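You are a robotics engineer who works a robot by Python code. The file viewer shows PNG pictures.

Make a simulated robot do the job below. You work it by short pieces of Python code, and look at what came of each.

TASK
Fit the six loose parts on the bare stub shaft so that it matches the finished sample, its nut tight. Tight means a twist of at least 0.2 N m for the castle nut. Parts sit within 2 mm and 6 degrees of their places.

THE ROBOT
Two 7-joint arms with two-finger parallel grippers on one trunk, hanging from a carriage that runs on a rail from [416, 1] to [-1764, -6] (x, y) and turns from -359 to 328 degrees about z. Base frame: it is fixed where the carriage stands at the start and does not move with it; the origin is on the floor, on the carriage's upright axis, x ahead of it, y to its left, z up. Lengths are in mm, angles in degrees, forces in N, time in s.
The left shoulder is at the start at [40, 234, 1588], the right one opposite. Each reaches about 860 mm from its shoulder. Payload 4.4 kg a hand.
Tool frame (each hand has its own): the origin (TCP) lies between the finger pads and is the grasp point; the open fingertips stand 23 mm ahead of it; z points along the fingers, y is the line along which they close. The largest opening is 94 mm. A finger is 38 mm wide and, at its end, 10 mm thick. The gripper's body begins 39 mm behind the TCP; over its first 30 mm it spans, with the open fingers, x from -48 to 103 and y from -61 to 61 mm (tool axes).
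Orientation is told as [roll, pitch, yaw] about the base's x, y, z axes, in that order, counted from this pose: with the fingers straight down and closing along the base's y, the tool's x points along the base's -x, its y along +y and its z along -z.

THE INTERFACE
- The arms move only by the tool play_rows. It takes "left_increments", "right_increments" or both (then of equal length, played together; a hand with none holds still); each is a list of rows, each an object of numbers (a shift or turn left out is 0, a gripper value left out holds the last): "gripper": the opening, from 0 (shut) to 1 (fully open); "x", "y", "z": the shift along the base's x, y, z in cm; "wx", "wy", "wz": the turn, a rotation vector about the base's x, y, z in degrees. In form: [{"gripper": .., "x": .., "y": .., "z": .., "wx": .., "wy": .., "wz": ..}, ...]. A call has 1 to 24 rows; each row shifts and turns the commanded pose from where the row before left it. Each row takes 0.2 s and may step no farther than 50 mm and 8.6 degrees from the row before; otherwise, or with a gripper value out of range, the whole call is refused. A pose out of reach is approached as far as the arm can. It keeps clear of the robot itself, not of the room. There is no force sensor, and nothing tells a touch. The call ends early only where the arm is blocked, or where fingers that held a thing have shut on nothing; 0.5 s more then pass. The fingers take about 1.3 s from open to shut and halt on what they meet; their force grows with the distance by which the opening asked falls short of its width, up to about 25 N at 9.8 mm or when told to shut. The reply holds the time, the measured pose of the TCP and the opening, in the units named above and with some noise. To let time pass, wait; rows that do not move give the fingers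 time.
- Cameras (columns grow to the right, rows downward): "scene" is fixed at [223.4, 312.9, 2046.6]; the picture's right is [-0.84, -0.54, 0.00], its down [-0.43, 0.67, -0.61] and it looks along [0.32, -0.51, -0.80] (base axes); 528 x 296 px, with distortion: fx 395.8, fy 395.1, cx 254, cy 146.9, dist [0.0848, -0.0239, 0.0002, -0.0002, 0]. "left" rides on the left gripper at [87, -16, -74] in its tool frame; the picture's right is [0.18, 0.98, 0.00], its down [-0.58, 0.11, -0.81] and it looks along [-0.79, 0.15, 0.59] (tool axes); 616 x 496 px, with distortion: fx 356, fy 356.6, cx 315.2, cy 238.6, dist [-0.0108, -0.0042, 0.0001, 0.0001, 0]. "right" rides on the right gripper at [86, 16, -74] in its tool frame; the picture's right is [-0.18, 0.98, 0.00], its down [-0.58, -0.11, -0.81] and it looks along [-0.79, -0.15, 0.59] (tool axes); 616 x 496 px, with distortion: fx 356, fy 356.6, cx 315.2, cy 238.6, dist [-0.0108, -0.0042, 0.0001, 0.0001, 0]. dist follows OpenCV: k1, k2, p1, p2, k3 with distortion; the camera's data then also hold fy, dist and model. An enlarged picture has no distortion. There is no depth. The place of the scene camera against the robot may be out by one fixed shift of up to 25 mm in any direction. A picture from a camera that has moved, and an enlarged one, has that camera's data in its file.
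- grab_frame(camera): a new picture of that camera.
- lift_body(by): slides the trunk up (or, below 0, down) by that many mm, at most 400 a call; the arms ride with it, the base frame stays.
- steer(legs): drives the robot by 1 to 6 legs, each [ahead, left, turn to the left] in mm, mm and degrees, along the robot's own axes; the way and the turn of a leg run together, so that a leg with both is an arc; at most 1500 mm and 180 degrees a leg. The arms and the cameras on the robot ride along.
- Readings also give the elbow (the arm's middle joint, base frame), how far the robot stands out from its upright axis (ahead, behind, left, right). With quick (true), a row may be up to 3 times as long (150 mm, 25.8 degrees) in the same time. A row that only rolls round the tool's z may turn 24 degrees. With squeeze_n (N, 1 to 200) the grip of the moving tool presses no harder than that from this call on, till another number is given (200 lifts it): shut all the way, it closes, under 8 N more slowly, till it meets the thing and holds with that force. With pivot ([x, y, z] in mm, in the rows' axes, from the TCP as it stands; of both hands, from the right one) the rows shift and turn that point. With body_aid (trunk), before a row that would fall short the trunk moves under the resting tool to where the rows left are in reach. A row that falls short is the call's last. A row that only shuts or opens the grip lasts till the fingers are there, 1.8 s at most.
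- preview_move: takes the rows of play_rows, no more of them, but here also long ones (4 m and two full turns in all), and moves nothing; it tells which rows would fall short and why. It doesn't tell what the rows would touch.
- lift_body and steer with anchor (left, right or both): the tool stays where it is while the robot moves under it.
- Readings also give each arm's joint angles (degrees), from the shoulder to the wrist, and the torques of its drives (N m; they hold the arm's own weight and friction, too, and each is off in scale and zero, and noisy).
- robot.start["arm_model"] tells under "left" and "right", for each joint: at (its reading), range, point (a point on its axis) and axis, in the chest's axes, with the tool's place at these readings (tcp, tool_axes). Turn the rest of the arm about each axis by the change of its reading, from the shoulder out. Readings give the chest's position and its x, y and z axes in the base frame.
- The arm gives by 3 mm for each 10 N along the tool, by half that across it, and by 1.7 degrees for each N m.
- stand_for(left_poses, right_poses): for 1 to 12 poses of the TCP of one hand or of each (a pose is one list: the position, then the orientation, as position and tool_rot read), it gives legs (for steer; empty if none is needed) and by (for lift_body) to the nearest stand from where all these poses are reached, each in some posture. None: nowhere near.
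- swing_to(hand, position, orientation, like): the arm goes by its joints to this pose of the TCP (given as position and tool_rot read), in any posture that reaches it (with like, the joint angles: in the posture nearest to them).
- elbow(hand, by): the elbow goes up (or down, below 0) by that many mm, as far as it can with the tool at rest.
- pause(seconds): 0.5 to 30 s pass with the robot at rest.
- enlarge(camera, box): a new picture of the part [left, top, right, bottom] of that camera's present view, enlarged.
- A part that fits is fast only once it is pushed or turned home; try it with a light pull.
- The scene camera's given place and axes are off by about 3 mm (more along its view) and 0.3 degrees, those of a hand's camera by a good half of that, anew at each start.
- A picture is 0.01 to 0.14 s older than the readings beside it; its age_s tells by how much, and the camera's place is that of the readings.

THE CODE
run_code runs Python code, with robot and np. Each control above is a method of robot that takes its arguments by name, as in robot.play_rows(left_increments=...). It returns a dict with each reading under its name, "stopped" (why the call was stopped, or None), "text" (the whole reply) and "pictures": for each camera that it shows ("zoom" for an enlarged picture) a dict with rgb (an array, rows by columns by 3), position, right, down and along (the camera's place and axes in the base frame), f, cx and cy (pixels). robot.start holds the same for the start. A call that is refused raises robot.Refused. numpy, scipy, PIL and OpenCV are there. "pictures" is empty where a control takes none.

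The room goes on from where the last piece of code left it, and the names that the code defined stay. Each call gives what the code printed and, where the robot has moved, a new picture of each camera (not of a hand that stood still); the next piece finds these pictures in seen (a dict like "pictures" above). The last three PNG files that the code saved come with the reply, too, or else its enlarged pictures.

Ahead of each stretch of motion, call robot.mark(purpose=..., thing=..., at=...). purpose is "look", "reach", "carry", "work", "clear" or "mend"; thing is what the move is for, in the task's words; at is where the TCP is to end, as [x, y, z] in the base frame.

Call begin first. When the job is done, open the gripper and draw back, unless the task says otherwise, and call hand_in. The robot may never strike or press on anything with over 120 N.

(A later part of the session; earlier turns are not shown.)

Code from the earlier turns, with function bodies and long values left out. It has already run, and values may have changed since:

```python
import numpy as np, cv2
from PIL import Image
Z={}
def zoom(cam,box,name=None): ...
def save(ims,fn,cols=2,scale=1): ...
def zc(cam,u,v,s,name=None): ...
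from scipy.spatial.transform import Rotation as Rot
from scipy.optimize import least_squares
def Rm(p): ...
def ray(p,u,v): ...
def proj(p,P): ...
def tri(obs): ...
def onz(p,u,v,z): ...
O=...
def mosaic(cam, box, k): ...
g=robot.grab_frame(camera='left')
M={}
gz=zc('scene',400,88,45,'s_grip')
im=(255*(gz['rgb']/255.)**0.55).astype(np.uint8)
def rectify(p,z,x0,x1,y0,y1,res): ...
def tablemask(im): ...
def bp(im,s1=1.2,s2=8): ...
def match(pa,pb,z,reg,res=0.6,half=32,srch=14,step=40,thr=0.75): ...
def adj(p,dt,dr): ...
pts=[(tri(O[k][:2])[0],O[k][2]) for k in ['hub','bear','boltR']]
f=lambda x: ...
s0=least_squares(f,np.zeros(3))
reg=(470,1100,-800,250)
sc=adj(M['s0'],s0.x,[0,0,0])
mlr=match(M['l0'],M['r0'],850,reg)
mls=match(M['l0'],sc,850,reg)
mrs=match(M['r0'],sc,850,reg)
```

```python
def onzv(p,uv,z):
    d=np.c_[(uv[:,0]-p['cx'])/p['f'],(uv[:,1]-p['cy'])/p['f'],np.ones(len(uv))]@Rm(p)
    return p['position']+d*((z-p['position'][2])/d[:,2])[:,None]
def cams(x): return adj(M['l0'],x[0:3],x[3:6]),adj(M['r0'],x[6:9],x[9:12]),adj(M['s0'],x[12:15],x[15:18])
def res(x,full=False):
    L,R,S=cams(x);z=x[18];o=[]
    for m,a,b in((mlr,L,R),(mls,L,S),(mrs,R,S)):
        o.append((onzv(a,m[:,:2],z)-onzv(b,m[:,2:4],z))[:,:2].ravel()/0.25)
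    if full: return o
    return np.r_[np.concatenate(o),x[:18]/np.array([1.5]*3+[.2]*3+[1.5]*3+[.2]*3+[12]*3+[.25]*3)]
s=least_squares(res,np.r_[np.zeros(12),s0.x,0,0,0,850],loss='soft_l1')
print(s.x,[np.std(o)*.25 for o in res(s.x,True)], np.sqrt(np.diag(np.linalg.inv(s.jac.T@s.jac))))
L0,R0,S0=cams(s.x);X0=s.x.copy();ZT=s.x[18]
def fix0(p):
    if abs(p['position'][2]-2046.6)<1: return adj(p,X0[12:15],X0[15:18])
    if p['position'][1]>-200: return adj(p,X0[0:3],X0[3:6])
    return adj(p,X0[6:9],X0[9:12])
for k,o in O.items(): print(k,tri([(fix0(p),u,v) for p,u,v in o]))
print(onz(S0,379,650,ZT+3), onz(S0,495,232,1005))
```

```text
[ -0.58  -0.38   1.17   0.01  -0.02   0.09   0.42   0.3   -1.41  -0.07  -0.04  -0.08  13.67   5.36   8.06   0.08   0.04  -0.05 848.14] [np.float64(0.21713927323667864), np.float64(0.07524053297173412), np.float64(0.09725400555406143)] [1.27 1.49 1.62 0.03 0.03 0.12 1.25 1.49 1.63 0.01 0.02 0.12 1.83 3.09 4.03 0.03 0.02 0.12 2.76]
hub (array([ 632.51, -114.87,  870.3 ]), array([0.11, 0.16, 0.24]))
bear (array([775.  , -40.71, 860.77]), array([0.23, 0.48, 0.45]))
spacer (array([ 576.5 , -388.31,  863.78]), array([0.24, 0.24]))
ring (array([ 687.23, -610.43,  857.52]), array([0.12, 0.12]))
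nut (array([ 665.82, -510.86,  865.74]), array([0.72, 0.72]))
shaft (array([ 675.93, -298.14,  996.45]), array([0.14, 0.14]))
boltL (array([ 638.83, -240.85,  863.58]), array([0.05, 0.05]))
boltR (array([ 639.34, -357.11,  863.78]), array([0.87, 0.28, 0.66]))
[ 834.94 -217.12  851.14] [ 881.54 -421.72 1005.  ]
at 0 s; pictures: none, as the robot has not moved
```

```python
from scipy import ndimage as ndi
def grads(p,s=1.0):
    f=np.sqrt(p['rgb'].astype(np.float32)); f=cv2.GaussianBlur(f,(0,0),s)
    return cv2.Sobel(f,cv2.CV_32F,1,0,ksize=1)/2,cv2.Sobel(f,cv2.CV_32F,0,1,ksize=1)/2
def samp(a,uv):
    sh=uv.shape[:-1];uv=uv.reshape(-1,2)
    return np.stack([ndi.map_coordinates(a[...,c],[uv[:,1],uv[:,0]],order=1) for c in range(a.shape[2])],-1).reshape(*sh,-1)
def circ(c,r,z,ang): 
    a=np.radians(ang);return np.c_[c[0]+r*np.cos(a),c[1]+r*np.sin(a),np.full(len(a),z)]
def hough(p,c,rs,zs,span=(-75,75),n=41,top=25):
    gx,gy=grads(p);a0=np.degrees(np.arctan2(p['position'][1]-c[1],p['position'][0]-c[0]))
    a=np.radians(a0+np.linspace(*span,n));Zg,Rg,A=np.meshgrid(zs,rs,a,indexing='ij')
    P=np.stack([c[0]+Rg*np.cos(A),c[1]+Rg*np.sin(A),Zg],-1)
    uv=proj(p,P.reshape(-1,3)).reshape(*A.shape,2);t=np.gradient(uv,axis=2);t/=np.linalg.norm(t,axis=-1,keepdims=True)
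    e=np.linalg.norm(samp(gx,uv)*t[...,1:2]-samp(gy,uv)*t[...,0:1],axis=-1)
    Hh=np.sqrt(e).mean(2)**2
    mx=(ndi.maximum_filter(Hh,size=9)==Hh);idx=np.argwhere(mx);idx=idx[np.argsort(-Hh[mx])][:top]
    return Hh,sorted([(round(float(zs[i]),1),round(float(rs[j]),1),round(float(Hh[i,j]),2)) for i,j in idx])
def draw(p,curves,scale=2,gamma=0.7,col=None):
    im=cv2.resize((255*(p['rgb']/255.)**gamma).astype(np.uint8),None,fx=scale,fy=scale,interpolation=cv2.INTER_CUBIC)
    cs=[(255,0,0),(0,255,0),(0,200,255),(255,0,255),(255,255,0)]
    for k,P in enumerate(curves):
        for u,v in proj(p,P):
            if abs(u)<1e4 and abs(v)<1e4: cv2.circle(im,(int(((u+.5)*scale-.5)*16),int(((v+.5)*scale-.5)*16)),16,col or cs[k%5],-1,cv2.LINE_AA,4)
    return im
SH=np.array([675.93,-298.14]);A360=np.arange(0,360,6.)
pl=fix0(Z['l_shaft']);ps=fix0(Z['s_shaft'])
H1,pk1=hough(pl,SH,np.arange(5,38,.2),np.arange(890,1000,.2),top=20);print(pk1)
H2,pk2=hough(ps,SH,np.arange(5,38,.2),np.arange(890,1000,.2),top=20);print(pk2)
save([draw(pl,[circ(SH,r,z,A360) for z,r,_ in pk1],1.5),draw(ps,[circ(SH,r,z,A360) for z,r,_ in pk2],2.5)[:,300:1100]],'a.png')
for nm,p,c,rr in[('ring',fix0(Z['r_ringnut']),[687.23,-610.43],33),('ring',fix0(Z['s_ringnut']),[687.23,-610.43],33),('bear',fix0(Z['l_bear']),[775,-40.7],33),('bear',fix0(Z['s_bh']),[775,-40.7],33),('spacer',fix0(Z['r_spacer']),[576.5,-388.3],22),('hub',fix0(Z['l_hub']),[632.5,-114.9],33),('washer',fix0(Z['s_washer']),[834.5,-216.7],22)]:
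    print(nm,hough(p,c,np.arange(6,rr,.2),np.arange(845,875,.2),top=6)[1])
```

```text
[(908.4, 5.0, 0.64), (911.6, 20.0, 0.58), (911.6, 27.0, 0.84), (914.8, 12.0, 0.62), (919.2, 16.8, 0.77), (922.2, 19.8, 1.17), (923.6, 15.0, 0.78), (924.0, 19.0, 0.55), (930.0, 5.0, 0.5), (936.8, 15.2, 0.66), (937.8, 13.8, 0.61), (950.8, 8.2, 0.5), (952.4, 12.4, 0.58), (954.8, 12.6, 0.56), (972.4, 5.4, 1.15), (973.0, 9.0, 0.72), (974.4, 8.0, 1.34), (995.6, 8.8, 0.79), (996.8, 6.6, 0.65), (999.4, 13.8, 0.57)]
[(890.0, 6.4, 0.92), (898.6, 11.8, 0.88), (899.4, 5.2, 1.42), (904.8, 15.6, 1.03), (908.0, 5.0, 1.15), (908.6, 11.0, 1.25), (910.2, 12.0, 1.25), (911.4, 7.2, 1.11), (912.0, 13.2, 1.24), (912.4, 20.2, 1.24), (912.8, 27.6, 0.81), (914.4, 14.6, 1.25), (923.8, 14.8, 1.98), (924.8, 19.4, 1.45), (927.0, 5.0, 0.87), (932.2, 10.6, 0.87), (932.2, 19.8, 1.0), (937.8, 13.8, 1.04), (938.0, 11.8, 1.33), (996.6, 6.2, 1.99)]
ring [(845.8, 10.4, 0.83), (849.0, 28.8, 2.35), (857.8, 20.4, 3.16), (860.0, 30.6, 0.66), (865.4, 26.6, 0.65), (868.8, 29.8, 0.75)]
ring [(845.0, 10.6, 1.48), (849.2, 28.8, 2.74), (857.2, 20.2, 2.94), (860.6, 31.4, 0.77), (865.2, 30.8, 0.74), (870.0, 30.2, 1.21)]
bear [(849.0, 6.4, 0.89), (854.8, 12.2, 0.86), (857.4, 14.6, 0.96), (860.4, 14.6, 0.77), (861.6, 18.4, 1.39), (862.2, 24.4, 1.29)]
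bear [(853.0, 22.4, 1.57), (855.6, 15.0, 1.77), (862.2, 18.0, 2.46), (863.0, 24.6, 2.45), (863.0, 27.2, 2.1), (870.8, 28.2, 1.55)]
spacer [(847.8, 16.4, 0.78), (853.8, 6.6, 0.67), (863.6, 16.0, 1.57), (864.6, 13.0, 2.13), (865.2, 17.0, 1.86), (871.6, 17.2, 0.66)]
hub [(849.8, 28.8, 1.64), (857.4, 29.2, 0.76), (857.8, 17.4, 0.61), (870.4, 17.2, 1.21), (871.2, 9.6, 0.61), (871.2, 12.2, 0.89)]
washer [(845.6, 19.8, 0.2), (847.8, 17.2, 1.44), (850.0, 16.2, 1.81), (852.0, 9.8, 0.61), (869.0, 6.0, 0.43), (872.2, 6.0, 0.43)]
at 0 s; pictures: a.png
```

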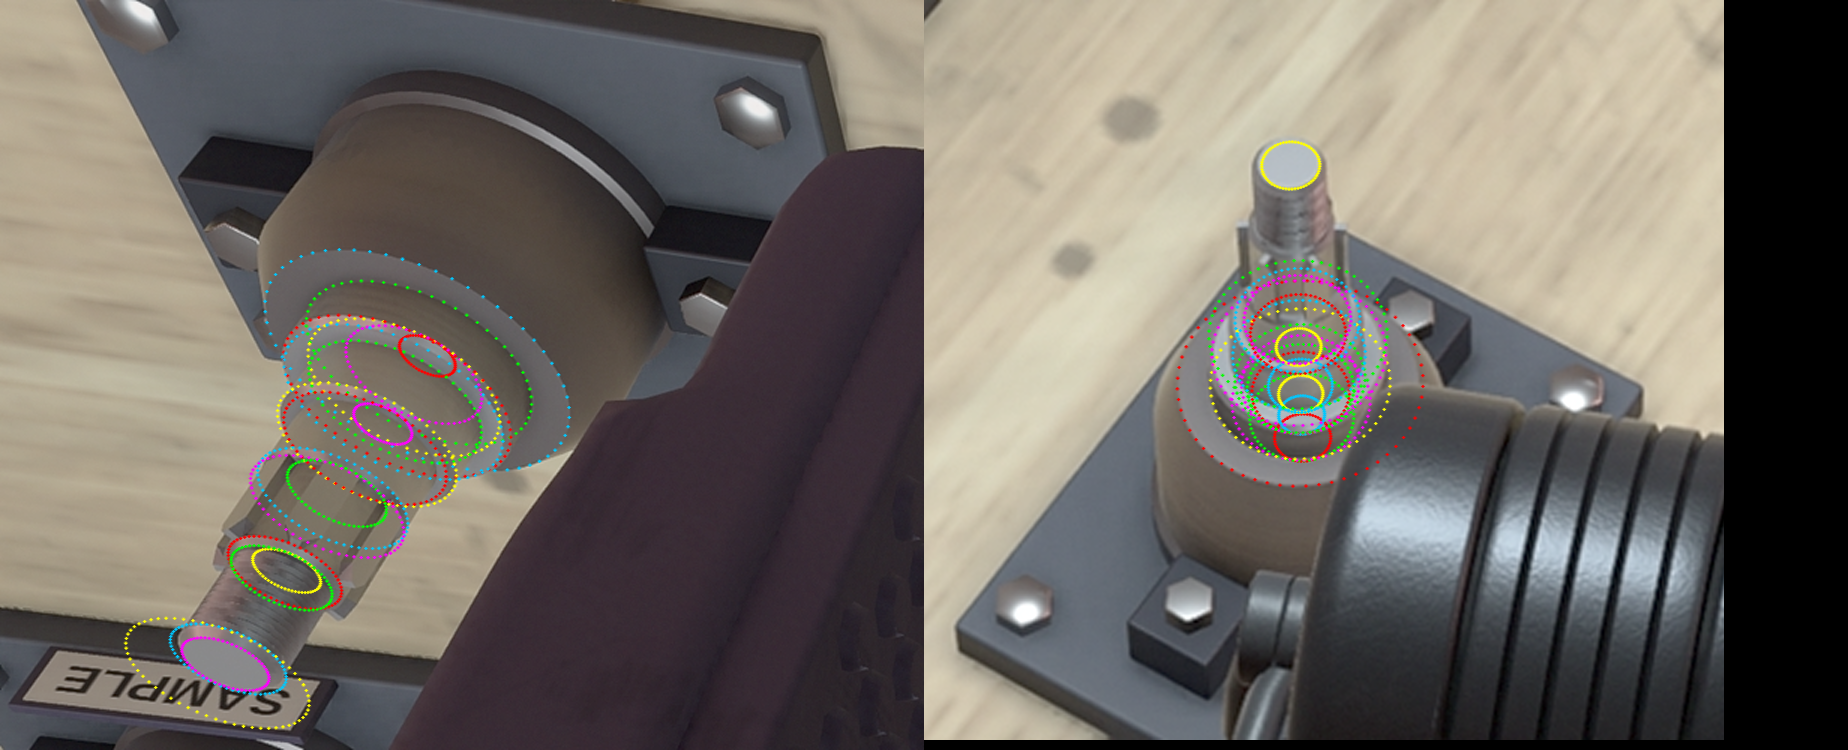

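```python
AM=robot.start['arm_model'];R0T=np.diag([-1.,1,-1])
def fk(hand,q):
    m=AM[hand];R=np.eye(3);t=np.zeros(3);pts=[];axs=[]
    for i in range(7):
        a=np.array(m['axis'][i]);a=a/np.linalg.norm(a);p=np.array(m['point'][i])
        pts.append(R@p+t);axs.append(R@a)
        Ri=Rot.from_rotvec(a*np.radians(q[i]-m['at'][i])).as_matrix()
        t=t+R@(p-Ri@p);R=R@Ri
    return R@np.array(m['tcp'])+t,R@np.array(m['tool_axes']).T,np.array(pts),np.array(axs)
def Rz(a): return Rot.from_euler('z',a,degrees=True).as_matrix()
def Rof(rpy): return Rot.from_euler('xyz',rpy,degrees=True).as_matrix()@R0T
def rpyof(R): return Rot.from_matrix(R@R0T).as_euler('xyz',degrees=True)
def ik(hand,P,R,stand,q0,it=60):
    x,h,z=stand;Rc=Rz(h);Pc=Rc.T@(np.array(P)-[x,0,z]);Rt=Rc.T@R;q=np.array(q0,float);rg=np.array(AM[hand]['range'])
    for k in range(it):
        p,r,pts,axs=fk(hand,q)
        e=np.r_[(Pc-p)/300,Rot.from_matrix(Rt@r.T).as_rotvec()]
        if np.linalg.norm(e)<1e-4: break
        J=np.r_[np.cross(axs,p-pts).T/300,axs.T]
        dq=np.degrees(J.T@np.linalg.solve(J@J.T+1e-3*np.eye(6),e));dq*=min(1,15/abs(dq).max())
        q=np.clip(q+dq,rg[:,0]+2,rg[:,1]-2)
    return q,np.linalg.norm(e)*300,Rc@pts[3]+[x,0,z]
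def chain(hand,poses,stand,q0,n=8):
    q=np.array(q0,float);p,r,_,_=fk(hand,q);Rc=Rz(stand[1]);p=Rc@p+[stand[0],0,stand[2]];e0=rpyof(Rc@r)
    for nm,P,e1 in poses:
        for s in np.linspace(0,1,n+1)[1:]:
            q,er,el=ik(hand,p+(np.array(P)-p)*s,Rof(e0+(np.array(e1)-e0)*s),stand,q)
        print(' ',hand,nm,np.round(q),'err %.1f'%er,'elbow',np.round(el));p=np.array(P,float);e0=np.array(e1,float)
print(Rof([0,50,-100]))
for stand in [(270,-30,1330),(300,-30,1380)]:
    print(stand)
    chain('right',[('ring',[687,-610,875],[0,50,-130]),('up',[676,-298,1040],[0,50,-110]),('seat',[676,-298,940],[0,50,-110]),('spacer',[576,-388,875],[0,0,0]),('sp on',[676,-298,1030],[0,0,0]),('nut',[666,-511,875],[0,0,0]),('nut on',[676,-298,1020],[0,0,0])],stand,AM['right']['at'])
    chain('left',[('bear',[775,-41,875],[0,50,80]),('up',[676,-298,1040],[0,50,80]),('seat',[676,-298,950],[0,50,80]),('hub',[632,-115,880],[0,0,-60]),('hub on',[676,-298,1030],[0,0,-60]),('washer',[834,-217,872],[0,0,-60]),('w on',[676,-298,1020],[0,0,-60])],stand,AM['left']['at'])
print(robot.stand_for(left_poses=[[775,-41,875,0,50,80],[676,-298,950,0,50,80],[632,-115,880,0,0,-60],[834,-217,872,0,0,-60],[676,-298,1030,0,0,-60]],right_poses=[[687,-610,875,0,50,-130],[676,-298,940,0,50,-110],[576,-388,875,0,0,0],[666,-511,875,0,0,0],[676,-298,1020,0,0,0]]))
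```

```text
[[ 0.11  0.98  0.13]
 [ 0.63 -0.17  0.75]
 [ 0.77  0.   -0.64]]
(270, -30, 1330)
  right ring [ 51.  19. -14.  19.  74. -81.  72.] err 28.5 elbow [ 416. -471. 1164.]
  right up [ 29.  12. -23.  95.  71. -95. 121.] err 0.0 elbow [ 331. -384. 1023.]
  right seat [ 25.  12. -25.  84.  69. -88. 108.] err 0.0 elbow [ 312. -367. 1006.]
  right spacer [ 36.  35. -62.  97.  47. -87.  22.] err 0.0 elbow [ 267. -488. 1076.]
  right sp on [  51.   18.  -60.   97.   54. -107.   33.] err 0.0 elbow [ 396. -448. 1114.]
  right nut [ 48.  26. -59.  63.  53. -81.  -1.] err 0.0 elbow [ 348. -481. 1109.]
  right nut on [  50.   18.  -60.   96.   53. -106.   32.] err 0.0 elbow [ 394. -447. 1110.]
  left bear [  4.  26. -13.  94.  71. -67. 114.] err 0.0 elbow [549. 294. 994.]
  left up [ 24.   2. -31. 102.  42. -78. 152.] err 0.0 elbow [574.  90. 999.]
  left seat [ 19.   3. -32.  93.  42. -67. 142.] err 0.0 elbow [551. 109. 985.]
  left hub [ 39.  29. -78. 108.  44. -89.  44.] err 0.0 elbow [ 692.  205. 1070.]
  left hub on [  59.    5.  -70.   84.   57. -101.   40.] err 0.0 elbow [ 707.   24. 1145.]
  left washer [ 54.  12. -71.  57.  55. -78.  12.] err 0.0 elbow [ 712.   75. 1117.]
  left w on [  58.    5.  -70.   84.   56. -100.   40.] err 0.0 elbow [ 705.   25. 1140.]
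(300, -30, 1380)
  right ring [ 52.  18. -15.   8.  76. -77.  62.] err 39.5 elbow [ 391. -463. 1149.]
  right up [ 168.  -21.   -2.    4.   91. -104. -170.] err 985.7 elbow [ 322. -127. 1728.]
  right seat [ 168.  -21.   -2.    4.   90. -107. -170.] err 1067.6 elbow [ 322. -127. 1728.]
  right spacer [ 168.  -21.   -7.    4.   88. -110. -170.] err 1352.6 elbow [ 323. -125. 1727.]
  right sp on [ 168.  -21.  -10.    4.   87. -109. -170.] err 1224.5 elbow [ 324. -123. 1727.]
  right nut [ 168.  -21.  -12.    4.   87. -106. -170.] err 1418.1 elbow [ 324. -122. 1726.]
  right nut on [ 168.  -21.  -12.    4.   89. -106. -170.] err 1240.0 elbow [ 324. -123. 1726.]
  left bear [  1.  25. -15.  90.  71. -61. 109.] err 0.0 elbow [ 557.  296. 1037.]
  left up [ 18.   1. -32. 101.  38. -73. 148.] err 0.0 elbow [ 566.  102. 1031.]
  left seat [ 14.   1. -33.  89.  40. -61. 138.] err 0.0 elbow [ 550.  114. 1024.]
  left hub [ 36.  26. -82. 103.  39. -84.  46.] err 0.0 elbow [ 701.  199. 1100.]
  left hub on [ 54.   4. -73.  84.  53. -98.  42.] err 0.0 elbow [ 719.   25. 1167.]
  left washer [ 50.  10. -73.  54.  53. -73.  13.] err 0.0 elbow [ 723.   70. 1145.]
  left w on [ 54.   4. -74.  83.  52. -97.  41.] err 0.0 elbow [ 716.   26. 1164.]
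{'stopped': None, 'text': 'legs: [[413.1, 1.4, 0.0], [0.0, 0.0, -15.0]]\nby: -400.0', 'legs': [[413.1, 1.4, 0.0], [0.0, 0.0, -15.0]], 'by': -400.0, 'pictures': {}}
at 0 s; pictures: scene
```

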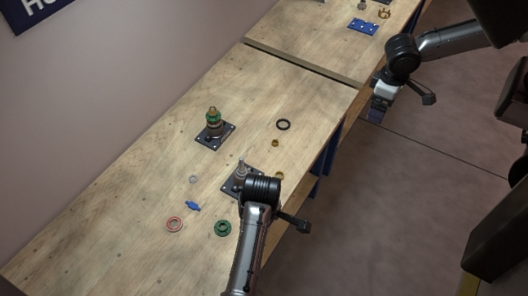

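```python
def planeview(p,o,ex,ey,x0,x1,y0,y1,res,grid=10,gamma=0.5):
    xs=np.arange(x0,x1,res); ys=np.arange(y0,y1,res);X,Y=np.meshgrid(xs,ys)
    uv=proj(p,o+X.reshape(-1,1)*ex+Y.reshape(-1,1)*ey).astype(np.float32)
    im=cv2.remap(p['rgb'],uv[:,0].reshape(X.shape),uv[:,1].reshape(X.shape),cv2.INTER_CUBIC)
    im=(255*(im/255.)**gamma).astype(np.uint8)
    if grid:
        for gx in np.arange(np.ceil(x0/grid)*grid,x1,grid):
            for gy in np.arange(np.ceil(y0/grid)*grid,y1,grid):
                cv2.circle(im,(int(round((gx-x0)/res)),int(round((gy-y0)/res))),1,(0,255,0),-1)
            cv2.putText(im,'%g'%gx,(int((gx-x0)/res)-8,12),0,0.4,(255,255,0))
        for gy in np.arange(np.ceil(y0/grid)*grid,y1,grid): cv2.putText(im,'%g'%gy,(0,int((gy-y0)/res)+4),0,0.4,(255,255,0))
    return im
ims=[]
for h,m in(('left',M['l0']),('right',M['r0'])):
    P=np.array(robot.start[h+'_position']);R=R0T
    print(h,R.T@(m['position']-P))
    P=m['position']-R@np.array([86.5,-16 if h=='left' else 16,-74.3])
    for sgn in(-1,1):
        ims.append(planeview(m,P+R@np.array([0,sgn*46.9,0]),R[:,0],R[:,2],-35,35,-25,35,0.1,5))
save(ims,'a.png')
stand=(290,-28,1320)
chain('right',[('ring up',[687,-610,960],[0,50,-155]),('ring',[687,-610,878],[0,50,-155]),('up',[676,-298,1050],[0,50,-110]),('seat',[676,-298,940],[0,50,-110]),('spacer',[576,-388,875],[0,0,-40]),('sp on',[676,-298,1040],[0,0,0]),('nut',[666,-511,875],[0,0,0]),('nut on',[676,-298,1030],[0,0,120])],stand,AM['right']['at'])
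chain('left',[('bear',[775,-41,880],[0,50,40]),('up',[676,-298,1050],[0,50,40]),('seat',[676,-298,950],[0,50,40]),('hub',[632,-115,880],[0,0,-30]),('hub on',[676,-298,1040],[0,0,-30]),('washer',[834,-217,872],[0,0,-30]),('w on',[676,-298,1030],[0,0,-30])],stand,AM['left']['at'])
```

```text
left [ 86.7 -16.2 -74.6]
right [ 86.3  15.9 -75.2]
  right ring up [ 31.  27.  -5.  66.  69. -73. 116.] err 0.0 elbow [ 313. -466. 1048.]
  right ring [ 32.  23.  -5.  51.  71. -66. 103.] err 0.0 elbow [ 332. -452. 1043.]
  right up [ 27.  17. -22. 103.  75. -95. 126.] err 0.0 elbow [ 339. -403. 1013.]
  right seat [ 21.  16. -24.  91.  71. -87. 111.] err 0.0 elbow [ 312. -382.  992.]
  right spacer [ 28.  37. -53. 103.  44. -91.  61.] err 0.0 elbow [ 265. -486. 1054.]
  right sp on [  51.   23.  -59.  104.   57. -109.   38.] err 0.0 elbow [ 412. -468. 1111.]
  right nut [ 45.  33. -59.  72.  55. -82.   3.] err 0.0 elbow [ 346. -502. 1101.]
  right nut on [ 63.  28. -76. 104.  67. -96. -76.] err 0.0 elbow [ 421. -501. 1169.]
  left bear [ 20.  28. -27.  82.  83. -92.  88.] err 0.0 elbow [ 637.  267. 1013.]
  left up [ 38.   2. -38.  87.  73. -91. 122.] err 0.0 elbow [ 657.   67. 1042.]
  left seat [ 34.   2. -40.  76.  70. -84. 109.] err 0.0 elbow [ 633.   77. 1021.]
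  left hub [ 36.  26. -75. 110.  42. -94.  73.] err 0.0 elbow [ 687.  207. 1042.]
  left hub on [  57.    1.  -66.   86.   54. -107.   70.] err 0.0 elbow [ 708.   18. 1125.]
  left washer [ 52.  11. -68.  61.  51. -82.  43.] err 0.0 elbow [ 719.   83. 1097.]
  left w on [  56.    1.  -67.   86.   53. -106.   70.] err 0.0 elbow [ 706.   20. 1121.]
at 0 s; pictures: a.png
```

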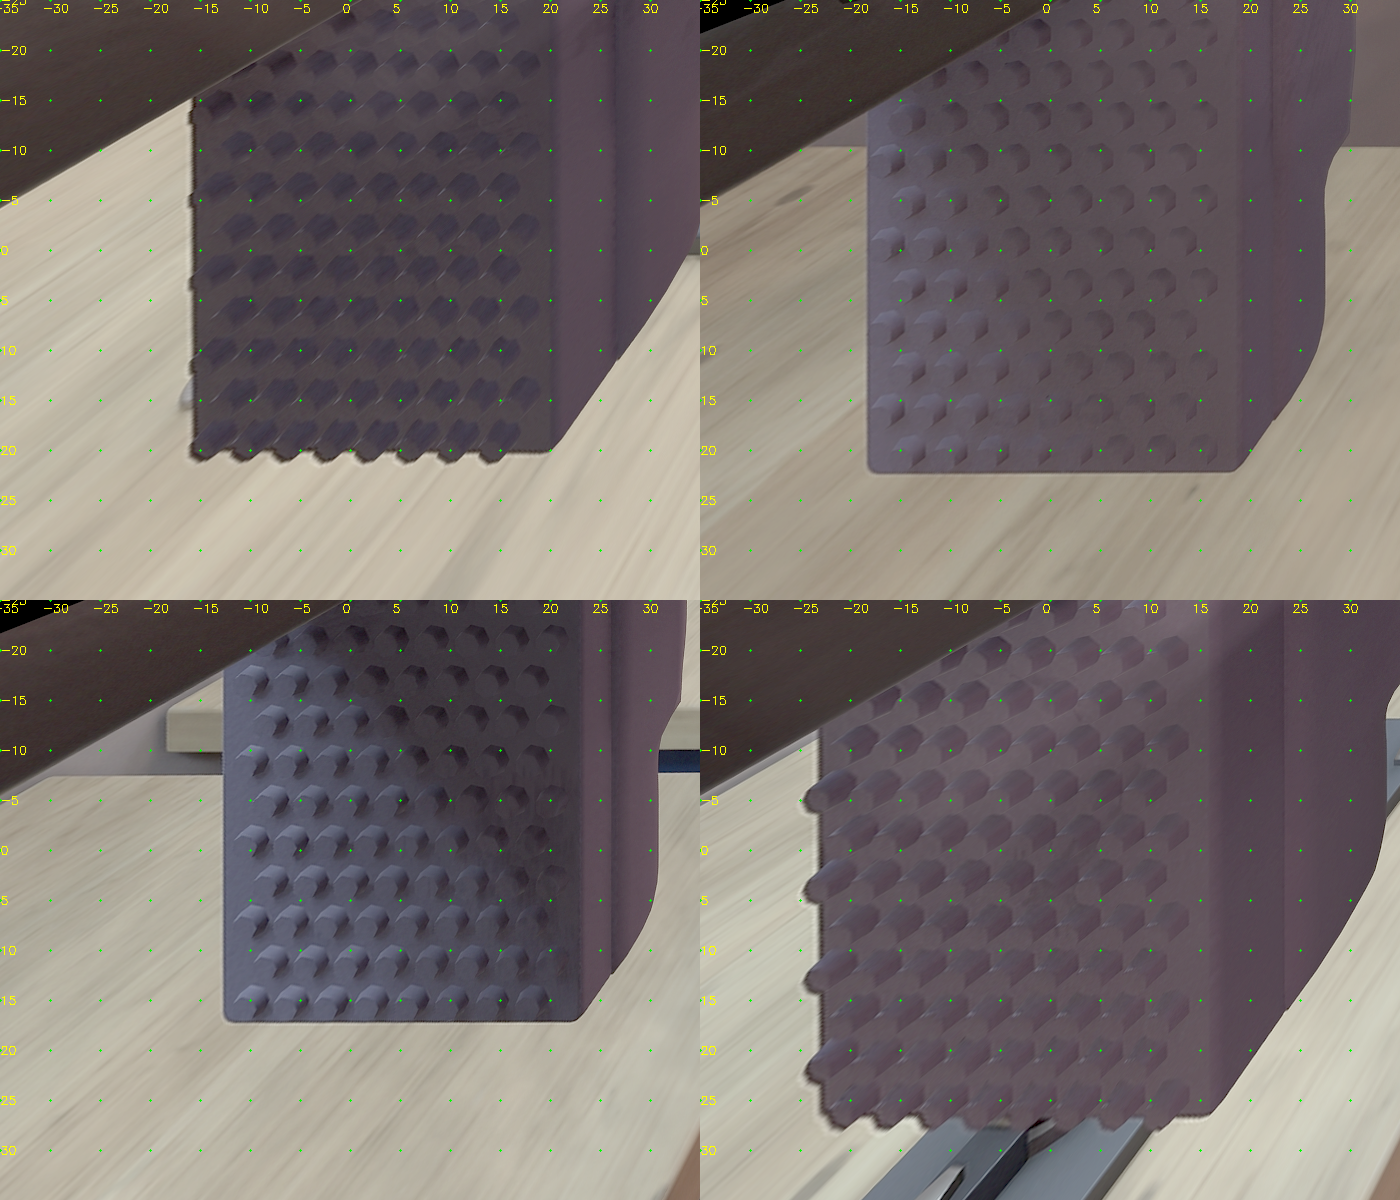

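```python
robot.mark(purpose='reach',thing='toothed ring',at=[360,-593,1275])
LOG=[]
def show(r):
    global last
    last=r;LOG.append({k:v for k,v in r.items() if k!='pictures'});print(r['text'])
r=robot.steer(legs=[[290,0,0],[0,0,-28]]);show(r)
```

```text
t: 3.5
left_position: [659.4, -248.9, 1188.9]
left_tool_rot: [-0.1, 0.0, -28.2]
left_opening: 93.8
left_joint angles: [44.2, 7.4, -69.2, 88.5, 43.7, -98.2, 68.9]
left_joint torques: [15.04, -5.47, 9.67, 4.54, 0.12, -0.12, -0.17]
left_elbow: [673.9, 75.8, 1325.6]
right_position: [353.3, -593.7, 1273.8]
right_tool_rot: [0.0, 0.1, -28.2]
right_opening: 93.8
right_joint angles: [-26.9, 89.1, 0.8, 116.5, 76.9, -67.3, 29.0]
right_joint torques: [8.87, 15.46, 8.64, 1.28, 0.22, -0.31, -0.03]
right_elbow: [56.3, -566.6, 1567.6]
trunk travel left (down, up): [-725.0, 45.0]
robot x, y, heading: [288.4, 2.9, -28.3]
stands out: [497.0, 94.0, 324.0, 677.0]
chest position: [287.6, 0.0, 1588.3]
chest axes: [[0.8809, -0.4733, 0.0001], [0.4733, 0.8809, -0.0002], [0.0, 0.0003, 1.0]]
at 4 s; pictures: scene, right, left
```

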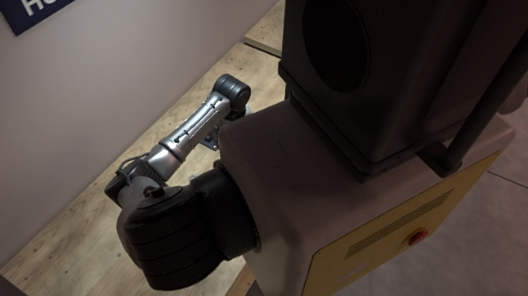

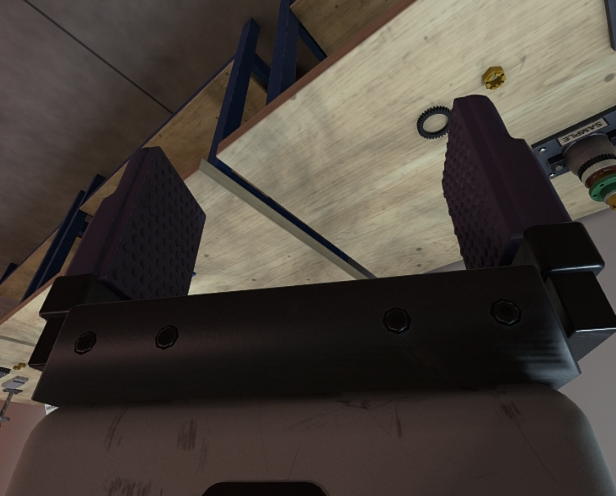

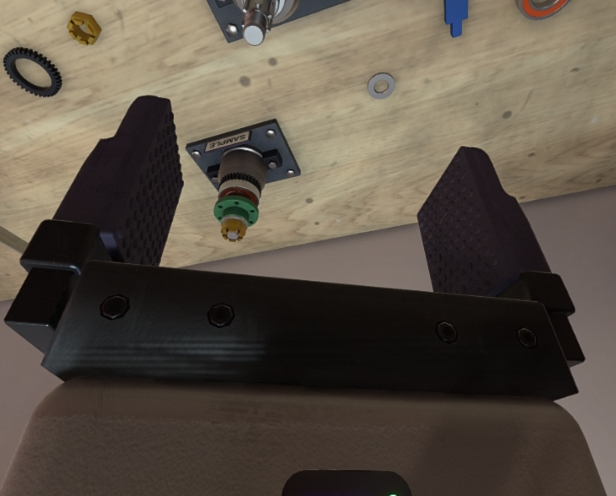

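```python
def mos(name,cam,box=[0,0,616,330],k=3):
    m=mosaic(cam,box,k)
    if cam!='scene':
        m['tcp']=np.array(last[cam+'_position']);m['rpy']=np.array(last[cam+'_tool_rot']);m['q']=np.array(last[cam+'_joint angles']);m['open']=last[cam+'_opening']
    M[name]=m;return m
for h,n in(('left','l0'),('right','r0')):
    M[n].update(tcp=np.array(robot.start[h+'_position']),rpy=np.array(robot.start[h+'_tool_rot']),q=np.array(robot.start[h+'_joint angles']),open=93.8)
mos('l1','left',k=4);mos('r1','right',k=4)
b=[zc('left',238,190,58,'l1_sample'),zc('left',258,41,41,'l1_shaft'),zc('left',382,85,41,'l1_washer'),zc('left',62,50,50,'l1_nut')]
save(b,'a.png',2,1.3)
for n in['l0','l1','r0','r1']:
    m=M[n];R=Rof(m['rpy']);print(n,R.T@(m['position']-m['tcp']),R.T@m['along']*100,R.T@m['right']*100)
```

```text
l0 [ 86.7 -16.2 -74.6] [-79.24  14.81  59.17] [18.34 98.3  -0.05]
l1 [ 85.41 -15.63 -75.57] [-79.18  15.06  59.18] [18.54 98.26 -0.19]
r0 [ 86.3  15.9 -75.2] [-79.26 -14.87  59.13] [-18.44  98.29  -0.02]
r1 [ 85.64  17.69 -76.35] [-79.25 -14.99  59.1 ] [-18.57  98.26   0.04]
at 4 s; pictures: a.png
```

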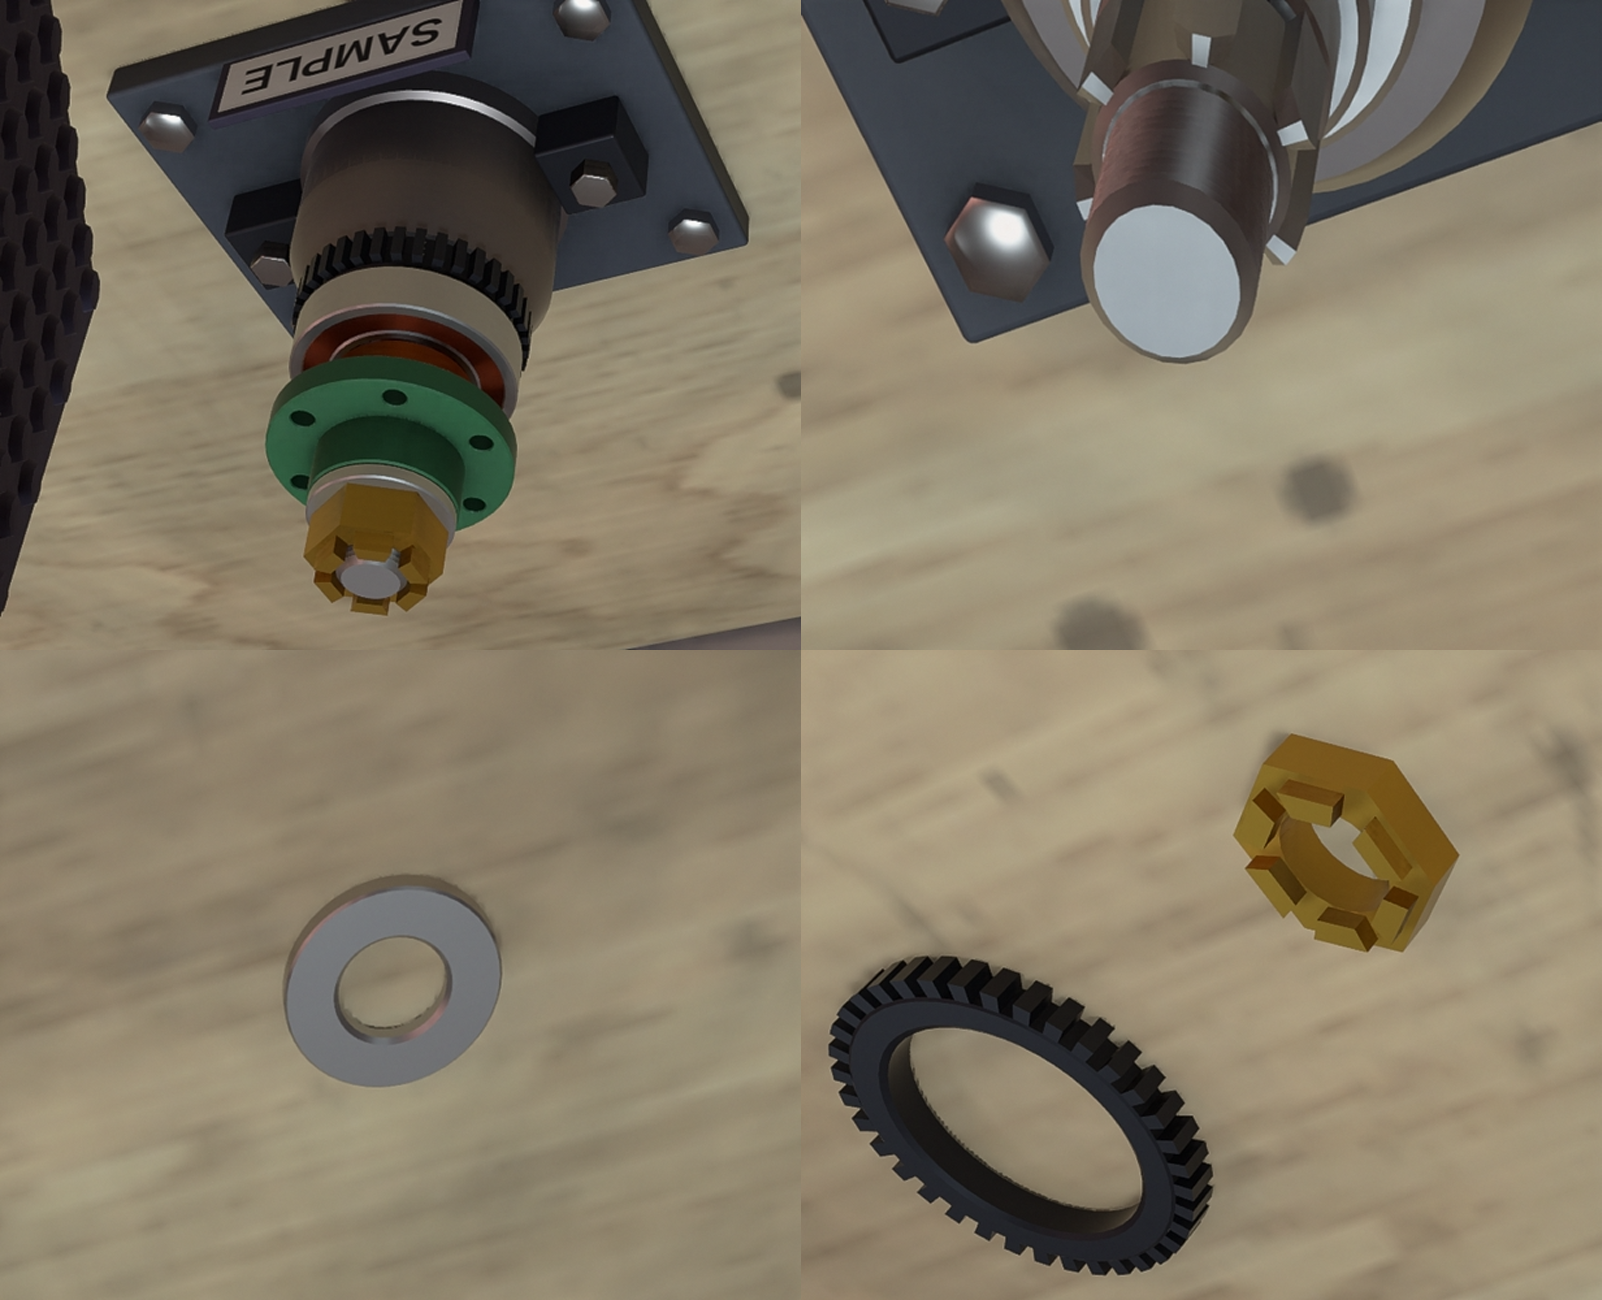

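```python
from scipy.spatial.transform import Slerp
CMD={}
def sync(h):
    CMD[h]=[np.array(last[h+'_position'],float),Rof(last[h+'_tool_rot'])]
def rows_from(h,poses,grips=None):
    P,R=CMD[h];rows=[]
    for k,(P1,R1) in enumerate(poses):
        d=(P1-P)/10;w=np.degrees(Rot.from_matrix(R1@R.T).as_rotvec())
        row=dict(x=float(d[0]),y=float(d[1]),z=float(d[2]),wx=float(w[0]),wy=float(w[1]),wz=float(w[2]))
        if grips and k in grips: row['gripper']=float(grips[k])
        rows.append(row);P,R=P1,R1
    return rows
def ease(n,ramp=3):
    v=np.minimum(np.minimum(np.arange(1,n+1),np.arange(n,0,-1))/ramp,1.);return np.cumsum(v)/v.sum()
def line(h,P1,R1=None,n=6,via=None,ramp=3,euler=None):
    P,R=CMD[h];P1=np.array(P1,float);R1=R if R1 is None else R1
    sl=Slerp([0,1],Rot.from_matrix([R,R1]));out=[];e0=rpyof(R)
    for s in np.clip(ease(n,ramp),0,1):
        c=[P]+[np.array(v,float) for v in (via or [])]+[P1]
        while len(c)>1: c=[a+(b-a)*s for a,b in zip(c[:-1],c[1:])]
        out.append((c[0],sl(s).as_matrix() if euler is None else Rof(e0+(np.array(euler)-e0)*s)))
    return out
def play(left=None,right=None,gl=None,gr=None,preview=False,quiet=False,**kw):
    a={}
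    if left: a['left_increments']=rows_from('left',left,gl)
    if right: a['right_increments']=rows_from('right',right,gr)
    if preview:
        print(robot.preview_move(**a)['text']);return
    r=robot.play_rows(**a,**kw)
    if left: CMD['left']=list(left[-1])
    if right: CMD['right']=list(right[-1])
    brief(r,[h for h,v in(('left',left),('right',right)) if v]);return r
def brief(r,hs=('left','right')):
    global last
    last=r;LOG.append({**{k:v for k,v in r.items() if k!='pictures'},'cmd':{h:[CMD[h][0].copy(),CMD[h][1].copy()] for h in CMD}})
    if r['stopped']: print('STOPPED',r['stopped'],'\n',r['text'])
    for h in hs:
        print('t',r['t'],h,r[h+'_position'],r[h+'_tool_rot'],'open',r[h+'_opening'],'| meas-cmd',np.array(r[h+'_position'])-CMD[h][0],np.degrees(Rot.from_matrix(Rof(r[h+'_tool_rot'])@CMD[h][1].T).as_rotvec()),'\n   q',r[h+'_joint angles'],'tq',r[h+'_joint torques'],'elbow',r[h+'_elbow'],'chest z',r['chest position'][2])
sync('left');sync('right')
CMD['left'][1]=Rof([0,0,-28.2]);CMD['right'][1]=Rof([0,0,-28.2])
CORNER=np.array([-19.,0,23])
Rr=Rof([0,50,-150]);Rl=Rof([0,50,40])
Pr=np.array([687,-610,848+60+267])-Rr@CORNER;Pl=np.array([775,-41,848+75+267])-Rl@CORNER
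pr=line('right',Pr,Rr,20,euler=[0,50,-150]);pl=line('left',Pl,Rl,20,euler=[0,50,40])
print(Pr,Pl)
play(left=pl,right=pr,preview=True)
```

```text
[ 682.32 -612.7  1204.34] [ 779.14  -37.53 1219.34]
every row is in reach
at 4 s; pictures: scene
```

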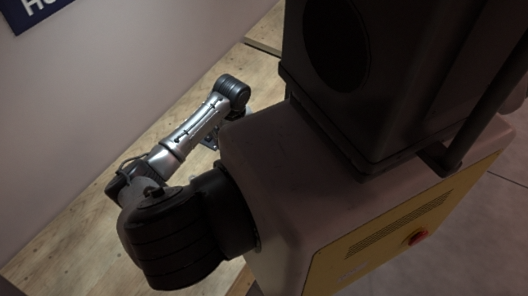

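```python
robot.mark(purpose='reach',thing='toothed ring (right hand) and bearing (left hand)',at=[682,-613,937])
r=play(left=pl,right=pr,gl={4:0.8},gr={4:0.8})
mos('l2','left');mos('r2','right');print(r['trunk travel left (down, up)'])
```

```text
t 8.2 left [780.8, -36.9, 1218.5] [0.2, 50.0, 40.3] open 75.0 | meas-cmd [ 1.66  0.63 -0.84] [0.1  0.08 0.15] 
   q [25.3, 36.2, -32.3, 91.2, 92.7, -89.8, 97.2] tq [13.23, 7.59, 9.48, 4.34, 0.83, -0.05, -0.06] elbow [669.0, 298.1, 1316.9] chest z 1588.1
t 8.2 right [683.5, -612.7, 1203.8] [-0.2, 49.9, -150.4] open 75.0 | meas-cmd [ 1.18  0.   -0.54] [ 0.06  0.15 -0.25] 
   q [34.6, 29.3, -13.0, 57.6, 78.0, -70.5, 108.1] tq [21.2, 7.83, 4.58, 7.0, 0.88, 0.22, -0.15] elbow [312.0, -479.5, 1332.3] chest z 1588.1
[-725.0, 45.0]
at 8 s; pictures: scene, right, left, 135_zoom.png, 136_zoom.png, 137_zoom.png
```

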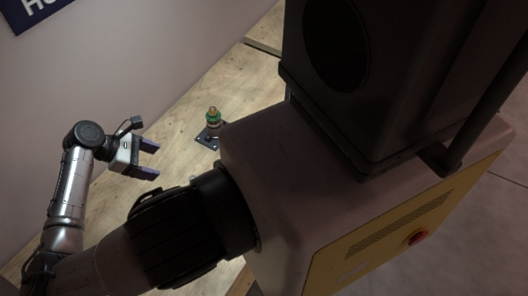

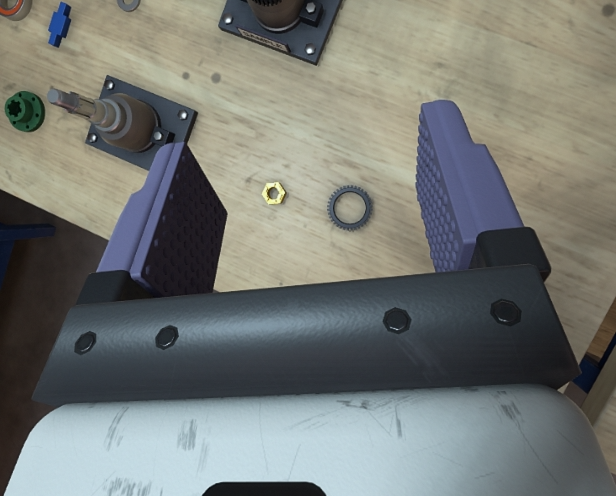

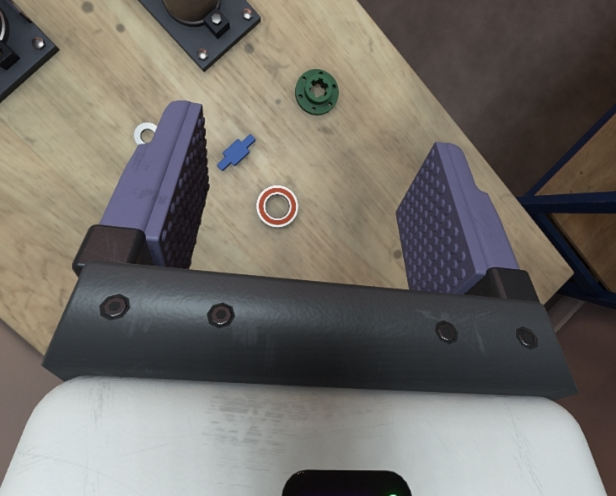

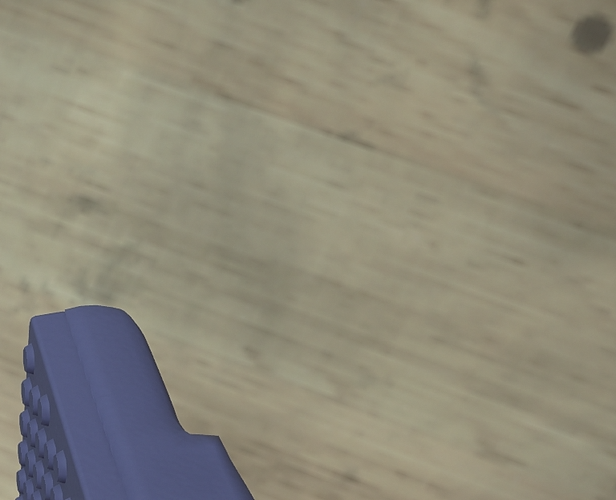

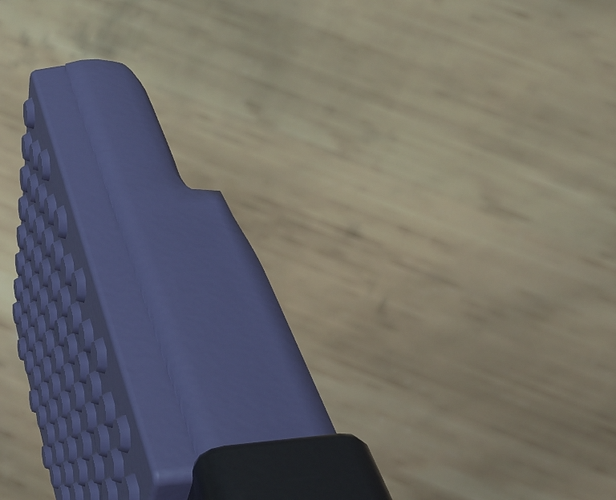

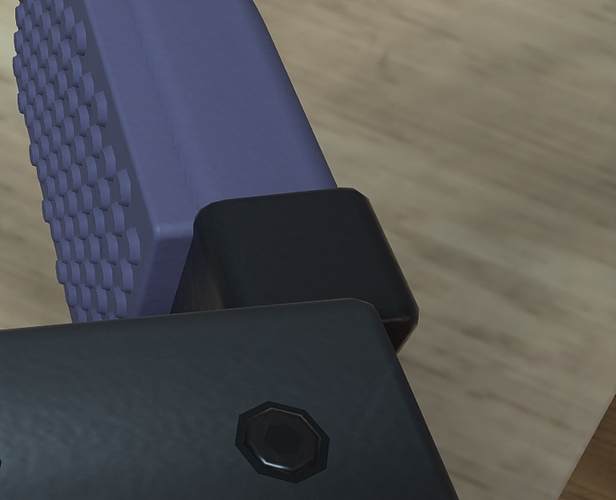

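```python
r=robot.lift_body(by=-267)
for h in CMD: CMD[h][0]=CMD[h][0]+[0,0,-267]
brief(r)
mos('l3','left');mos('r3','right')
def tiny(): Image.fromarray(np.zeros((8,8,3),np.uint8)).save('t.png')
tiny()
```

```text
t 11.8 left [780.1, -37.8, 953.8] [0.1, 49.8, 40.2] open 75.0 | meas-cmd [ 0.96 -0.27  1.46] [ 0.18 -0.11  0.12] 
   q [25.6, 36.4, -32.7, 91.2, 92.9, -89.5, 97.2] tq [12.21, 8.01, 9.13, 4.49, 0.74, -0.05, -0.1] elbow [673.0, 296.6, 1049.3] chest z 1320.7
t 11.8 right [682.8, -613.8, 939.1] [-0.2, 49.9, -150.4] open 75.0 | meas-cmd [ 0.48 -1.1   1.76] [ 0.06  0.15 -0.25] 
   q [34.6, 29.6, -13.6, 57.8, 78.6, -70.2, 108.2] tq [20.44, 7.61, 5.37, 6.78, 0.77, 0.2, -0.1] elbow [316.1, -482.1, 1067.3] chest z 1320.7
at 12 s; pictures: scene, right, left, t.png
```

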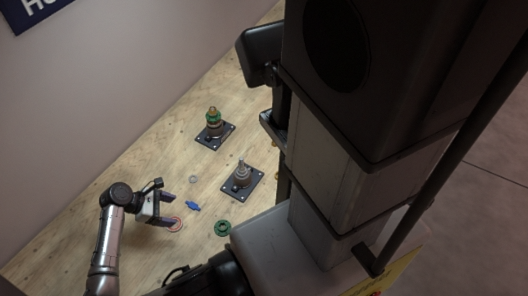

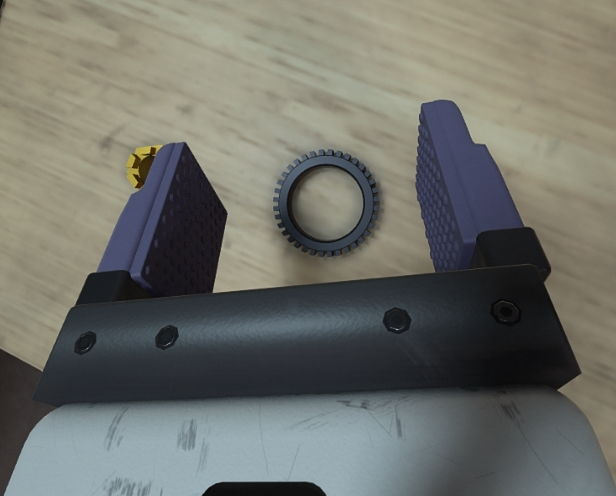

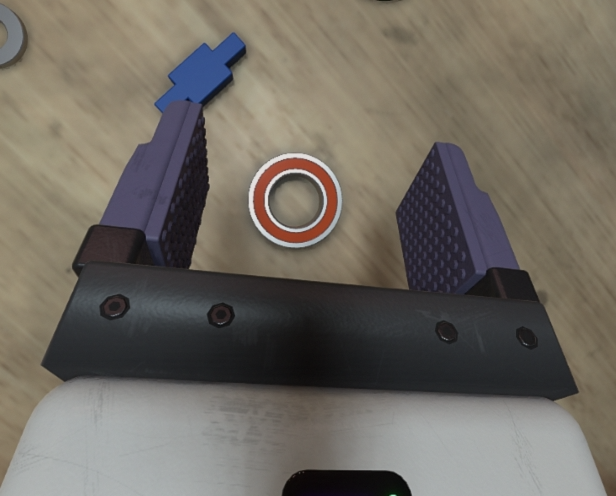

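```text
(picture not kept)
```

```python
import time
mos('s1','scene',[165,95,275,215],6)
REG=(500,1100,-800,150)
def region(p,z):
    h,w=p['rgb'].shape[:2];c=onzv(p,np.array([[0,0],[w,0],[0,h*.85],[w,h*.85]],float),z)
    return (max(REG[0],c[:,0].min()),min(REG[1],c[:,0].max()),max(REG[2],c[:,1].min()),min(REG[3],c[:,1].max()))
def inter(a,b): return (max(a[0],b[0]),min(a[1],b[1]),max(a[2],b[2]),min(a[3],b[3]))
C={k:M[k] for k in M};C['s0']=S0;C['l0']=L0;C['r0']=R0
MT={}
def addmatch(a,b,**kw):
    rg=inter(region(C[a],ZT),REG if b[0]=='s' else region(C[b],ZT))
    m=match(C[a],C[b],ZT,rg,**{'thr':0.85,'step':36,**kw})
    if len(m)>=4: MT[(a,b)]=m
    return len(m)
t0=time.time()
for a,b in [(k,'s0') for k in ['l0','l1','l2','l3','r0','r1','r2','r3']]+[('l1','r0'),('l1','r2'),('l2','l0'),('l2','l3'),('r2','r3'),('r2','r0'),('r1','r2'),('l1','l2')]:
    print(a,b,addmatch(a,b),end='; ')
def withHE(p,he):
    R=Rof(p['rpy']);return adj(p,R@he[:3],R@he[3:])
HEprior={'left':np.array([-0.3,0.3,0.2,0,0,0]),'right':np.array([-1.5,2.2,1.8,0,0,0])}
def bundle(names,x0=None,sig_he=1.5):
    n=len(names)
    def unpack(x):
        he={'left':x[0:6],'right':x[6:12]};c={'s0':adj(M['s0'],x[12:15],x[15:18])}
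        for i,k in enumerate(names): c[k]=adj(withHE(M[k],he[M[k]['cam']]),x[19+6*i:22+6*i],x[22+6*i:25+6*i])
        return he,c,x[18]
    def res(x,full=False):
        he,c,z=unpack(x);o={}
        for (a,b),m in MT.items():
            if a in c and b in c: o[(a,b)]=(onzv(c[a],m[:,:2],z)-onzv(c[b],m[:,2:4],z))[:,:2].ravel()/0.2
        if full: return o
        return np.r_[np.concatenate(list(o.values())),(x[:12]-np.r_[HEprior['left'],HEprior['right']])/np.array(([sig_he]*3+[.17]*3)*2),x[12:18]/np.array([12]*3+[.25]*3),x[19:]/np.array(([.7]*3+[.12]*3)*n)]
    x=np.r_[np.zeros(12),X0[12:19],np.zeros(6*n)]
    if x0 is not None: x[:len(x0)]=x0
    s=least_squares(res,x,loss='soft_l1',f_scale=2,max_nfev=30)
    sd=np.sqrt(np.diag(np.linalg.inv(s.jac.T@s.jac)))
    print('\nHE',s.x[:6],s.x[6:12],'scene',s.x[12:18],'z',s.x[18],'\nsd',sd[:19])
    for i,k in enumerate(names): print(k,s.x[19+6*i:25+6*i])
    print({k:round(float(np.std(v)*.2),2) for k,v in res(s.x,True).items()})
    return s.x,unpack(s.x)
NAMES=['l0','r0','l1','r1','l2','r2','l3','r3']
XB,(HE,Cn,ZT)=bundle(NAMES);C.update(Cn);print(time.time()-t0)
for n in NAMES:
    m=M[n];R=Rof(m['rpy']);print(n,R.T@(m['position']-m['tcp']),R.T@m['along']*100,R.T@m['right']*100)
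tiny()
```

```text
l0 s0 95; l1 s0 188; l2 s0 76; l3 s0 7; r0 s0 325; r1 s0 144; r2 s0 141; r3 s0 19; l1 r0 57; l1 r2 44; l2 l0 69; l2 l3 13; r2 r3 12; r2 r0 137; r1 r2 57; l1 l2 43; 
HE [ 0.81  0.43 -1.2  -0.03  0.   -0.09] [-0.96  2.1   0.68  0.03 -0.07  0.02] scene [14.61  2.82  4.71  0.09  0.06 -0.  ] z 851.150034494149 
sd [0.65 0.62 0.88 0.06 0.07 0.07 0.6  0.41 0.87 0.06 0.06 0.07 0.92 1.11 1.62 0.01 0.01 0.05 0.74]
l0 [ 0.51 -1.26  0.39 -0.   -0.04  0.05]
r0 [ 0.65 -0.17 -0.46 -0.03  0.03  0.  ]
l1 [-0.29  0.96 -1.36  0.04 -0.1  -0.1 ]
r1 [-0.31  0.18 -1.04 -0.02 -0.09 -0.01]
l2 [ 0.5   1.07  0.37 -0.03  0.06  0.08]
r2 [-0.56 -0.4   1.11  0.01 -0.05 -0.03]
l3 [-0.26 -0.15  0.27 -0.02  0.04  0.04]
r3 [-0.22 -0.19  0.37  0.01  0.03  0.03]
{('l0', 's0'): 0.07, ('l1', 's0'): 0.06, ('l2', 's0'): 0.1, ('l3', 's0'): 0.11, ('r0', 's0'): 0.08, ('r1', 's0'): 0.09, ('r2', 's0'): 0.08, ('r3', 's0'): 0.07, ('l1', 'r0'): 0.08, ('l1', 'r2'): 0.09, ('l2', 'l0'): 0.09, ('l2', 'l3'): 0.07, ('r2', 'r3'): 0.07, ('r2', 'r0'): 0.09, ('r1', 'r2'): 0.08, ('l1', 'l2'): 0.05}
8.14994215965271
l0 [ 86.7 -16.2 -74.6] [-79.24  14.81  59.17] [18.34 98.3  -0.05]
r0 [ 86.3  15.9 -75.2] [-79.26 -14.87  59.13] [-18.44  98.29  -0.02]
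l1 [ 85.41 -15.63 -75.57] [-79.18  15.06  59.18] [18.54 98.26 -0.19]
r1 [ 85.64  17.69 -76.35] [-79.25 -14.99  59.1 ] [-18.57  98.26   0.04]
l2 [ 87.68 -16.4  -73.85] [-79.42  14.68  58.97] [18.17 98.33 -0.01]
r2 [ 86.42  16.47 -75.34] [-79.19 -14.9   59.21] [-18.35  98.3    0.21]
l3 [ 86.   -16.33 -74.88] [-79.2   14.8   59.23] [18.26 98.32 -0.12]
r3 [ 87.3   15.68 -73.68] [-79.24 -14.7   59.2 ] [-18.19  98.33   0.07]
at 12 s; pictures: t.png
```

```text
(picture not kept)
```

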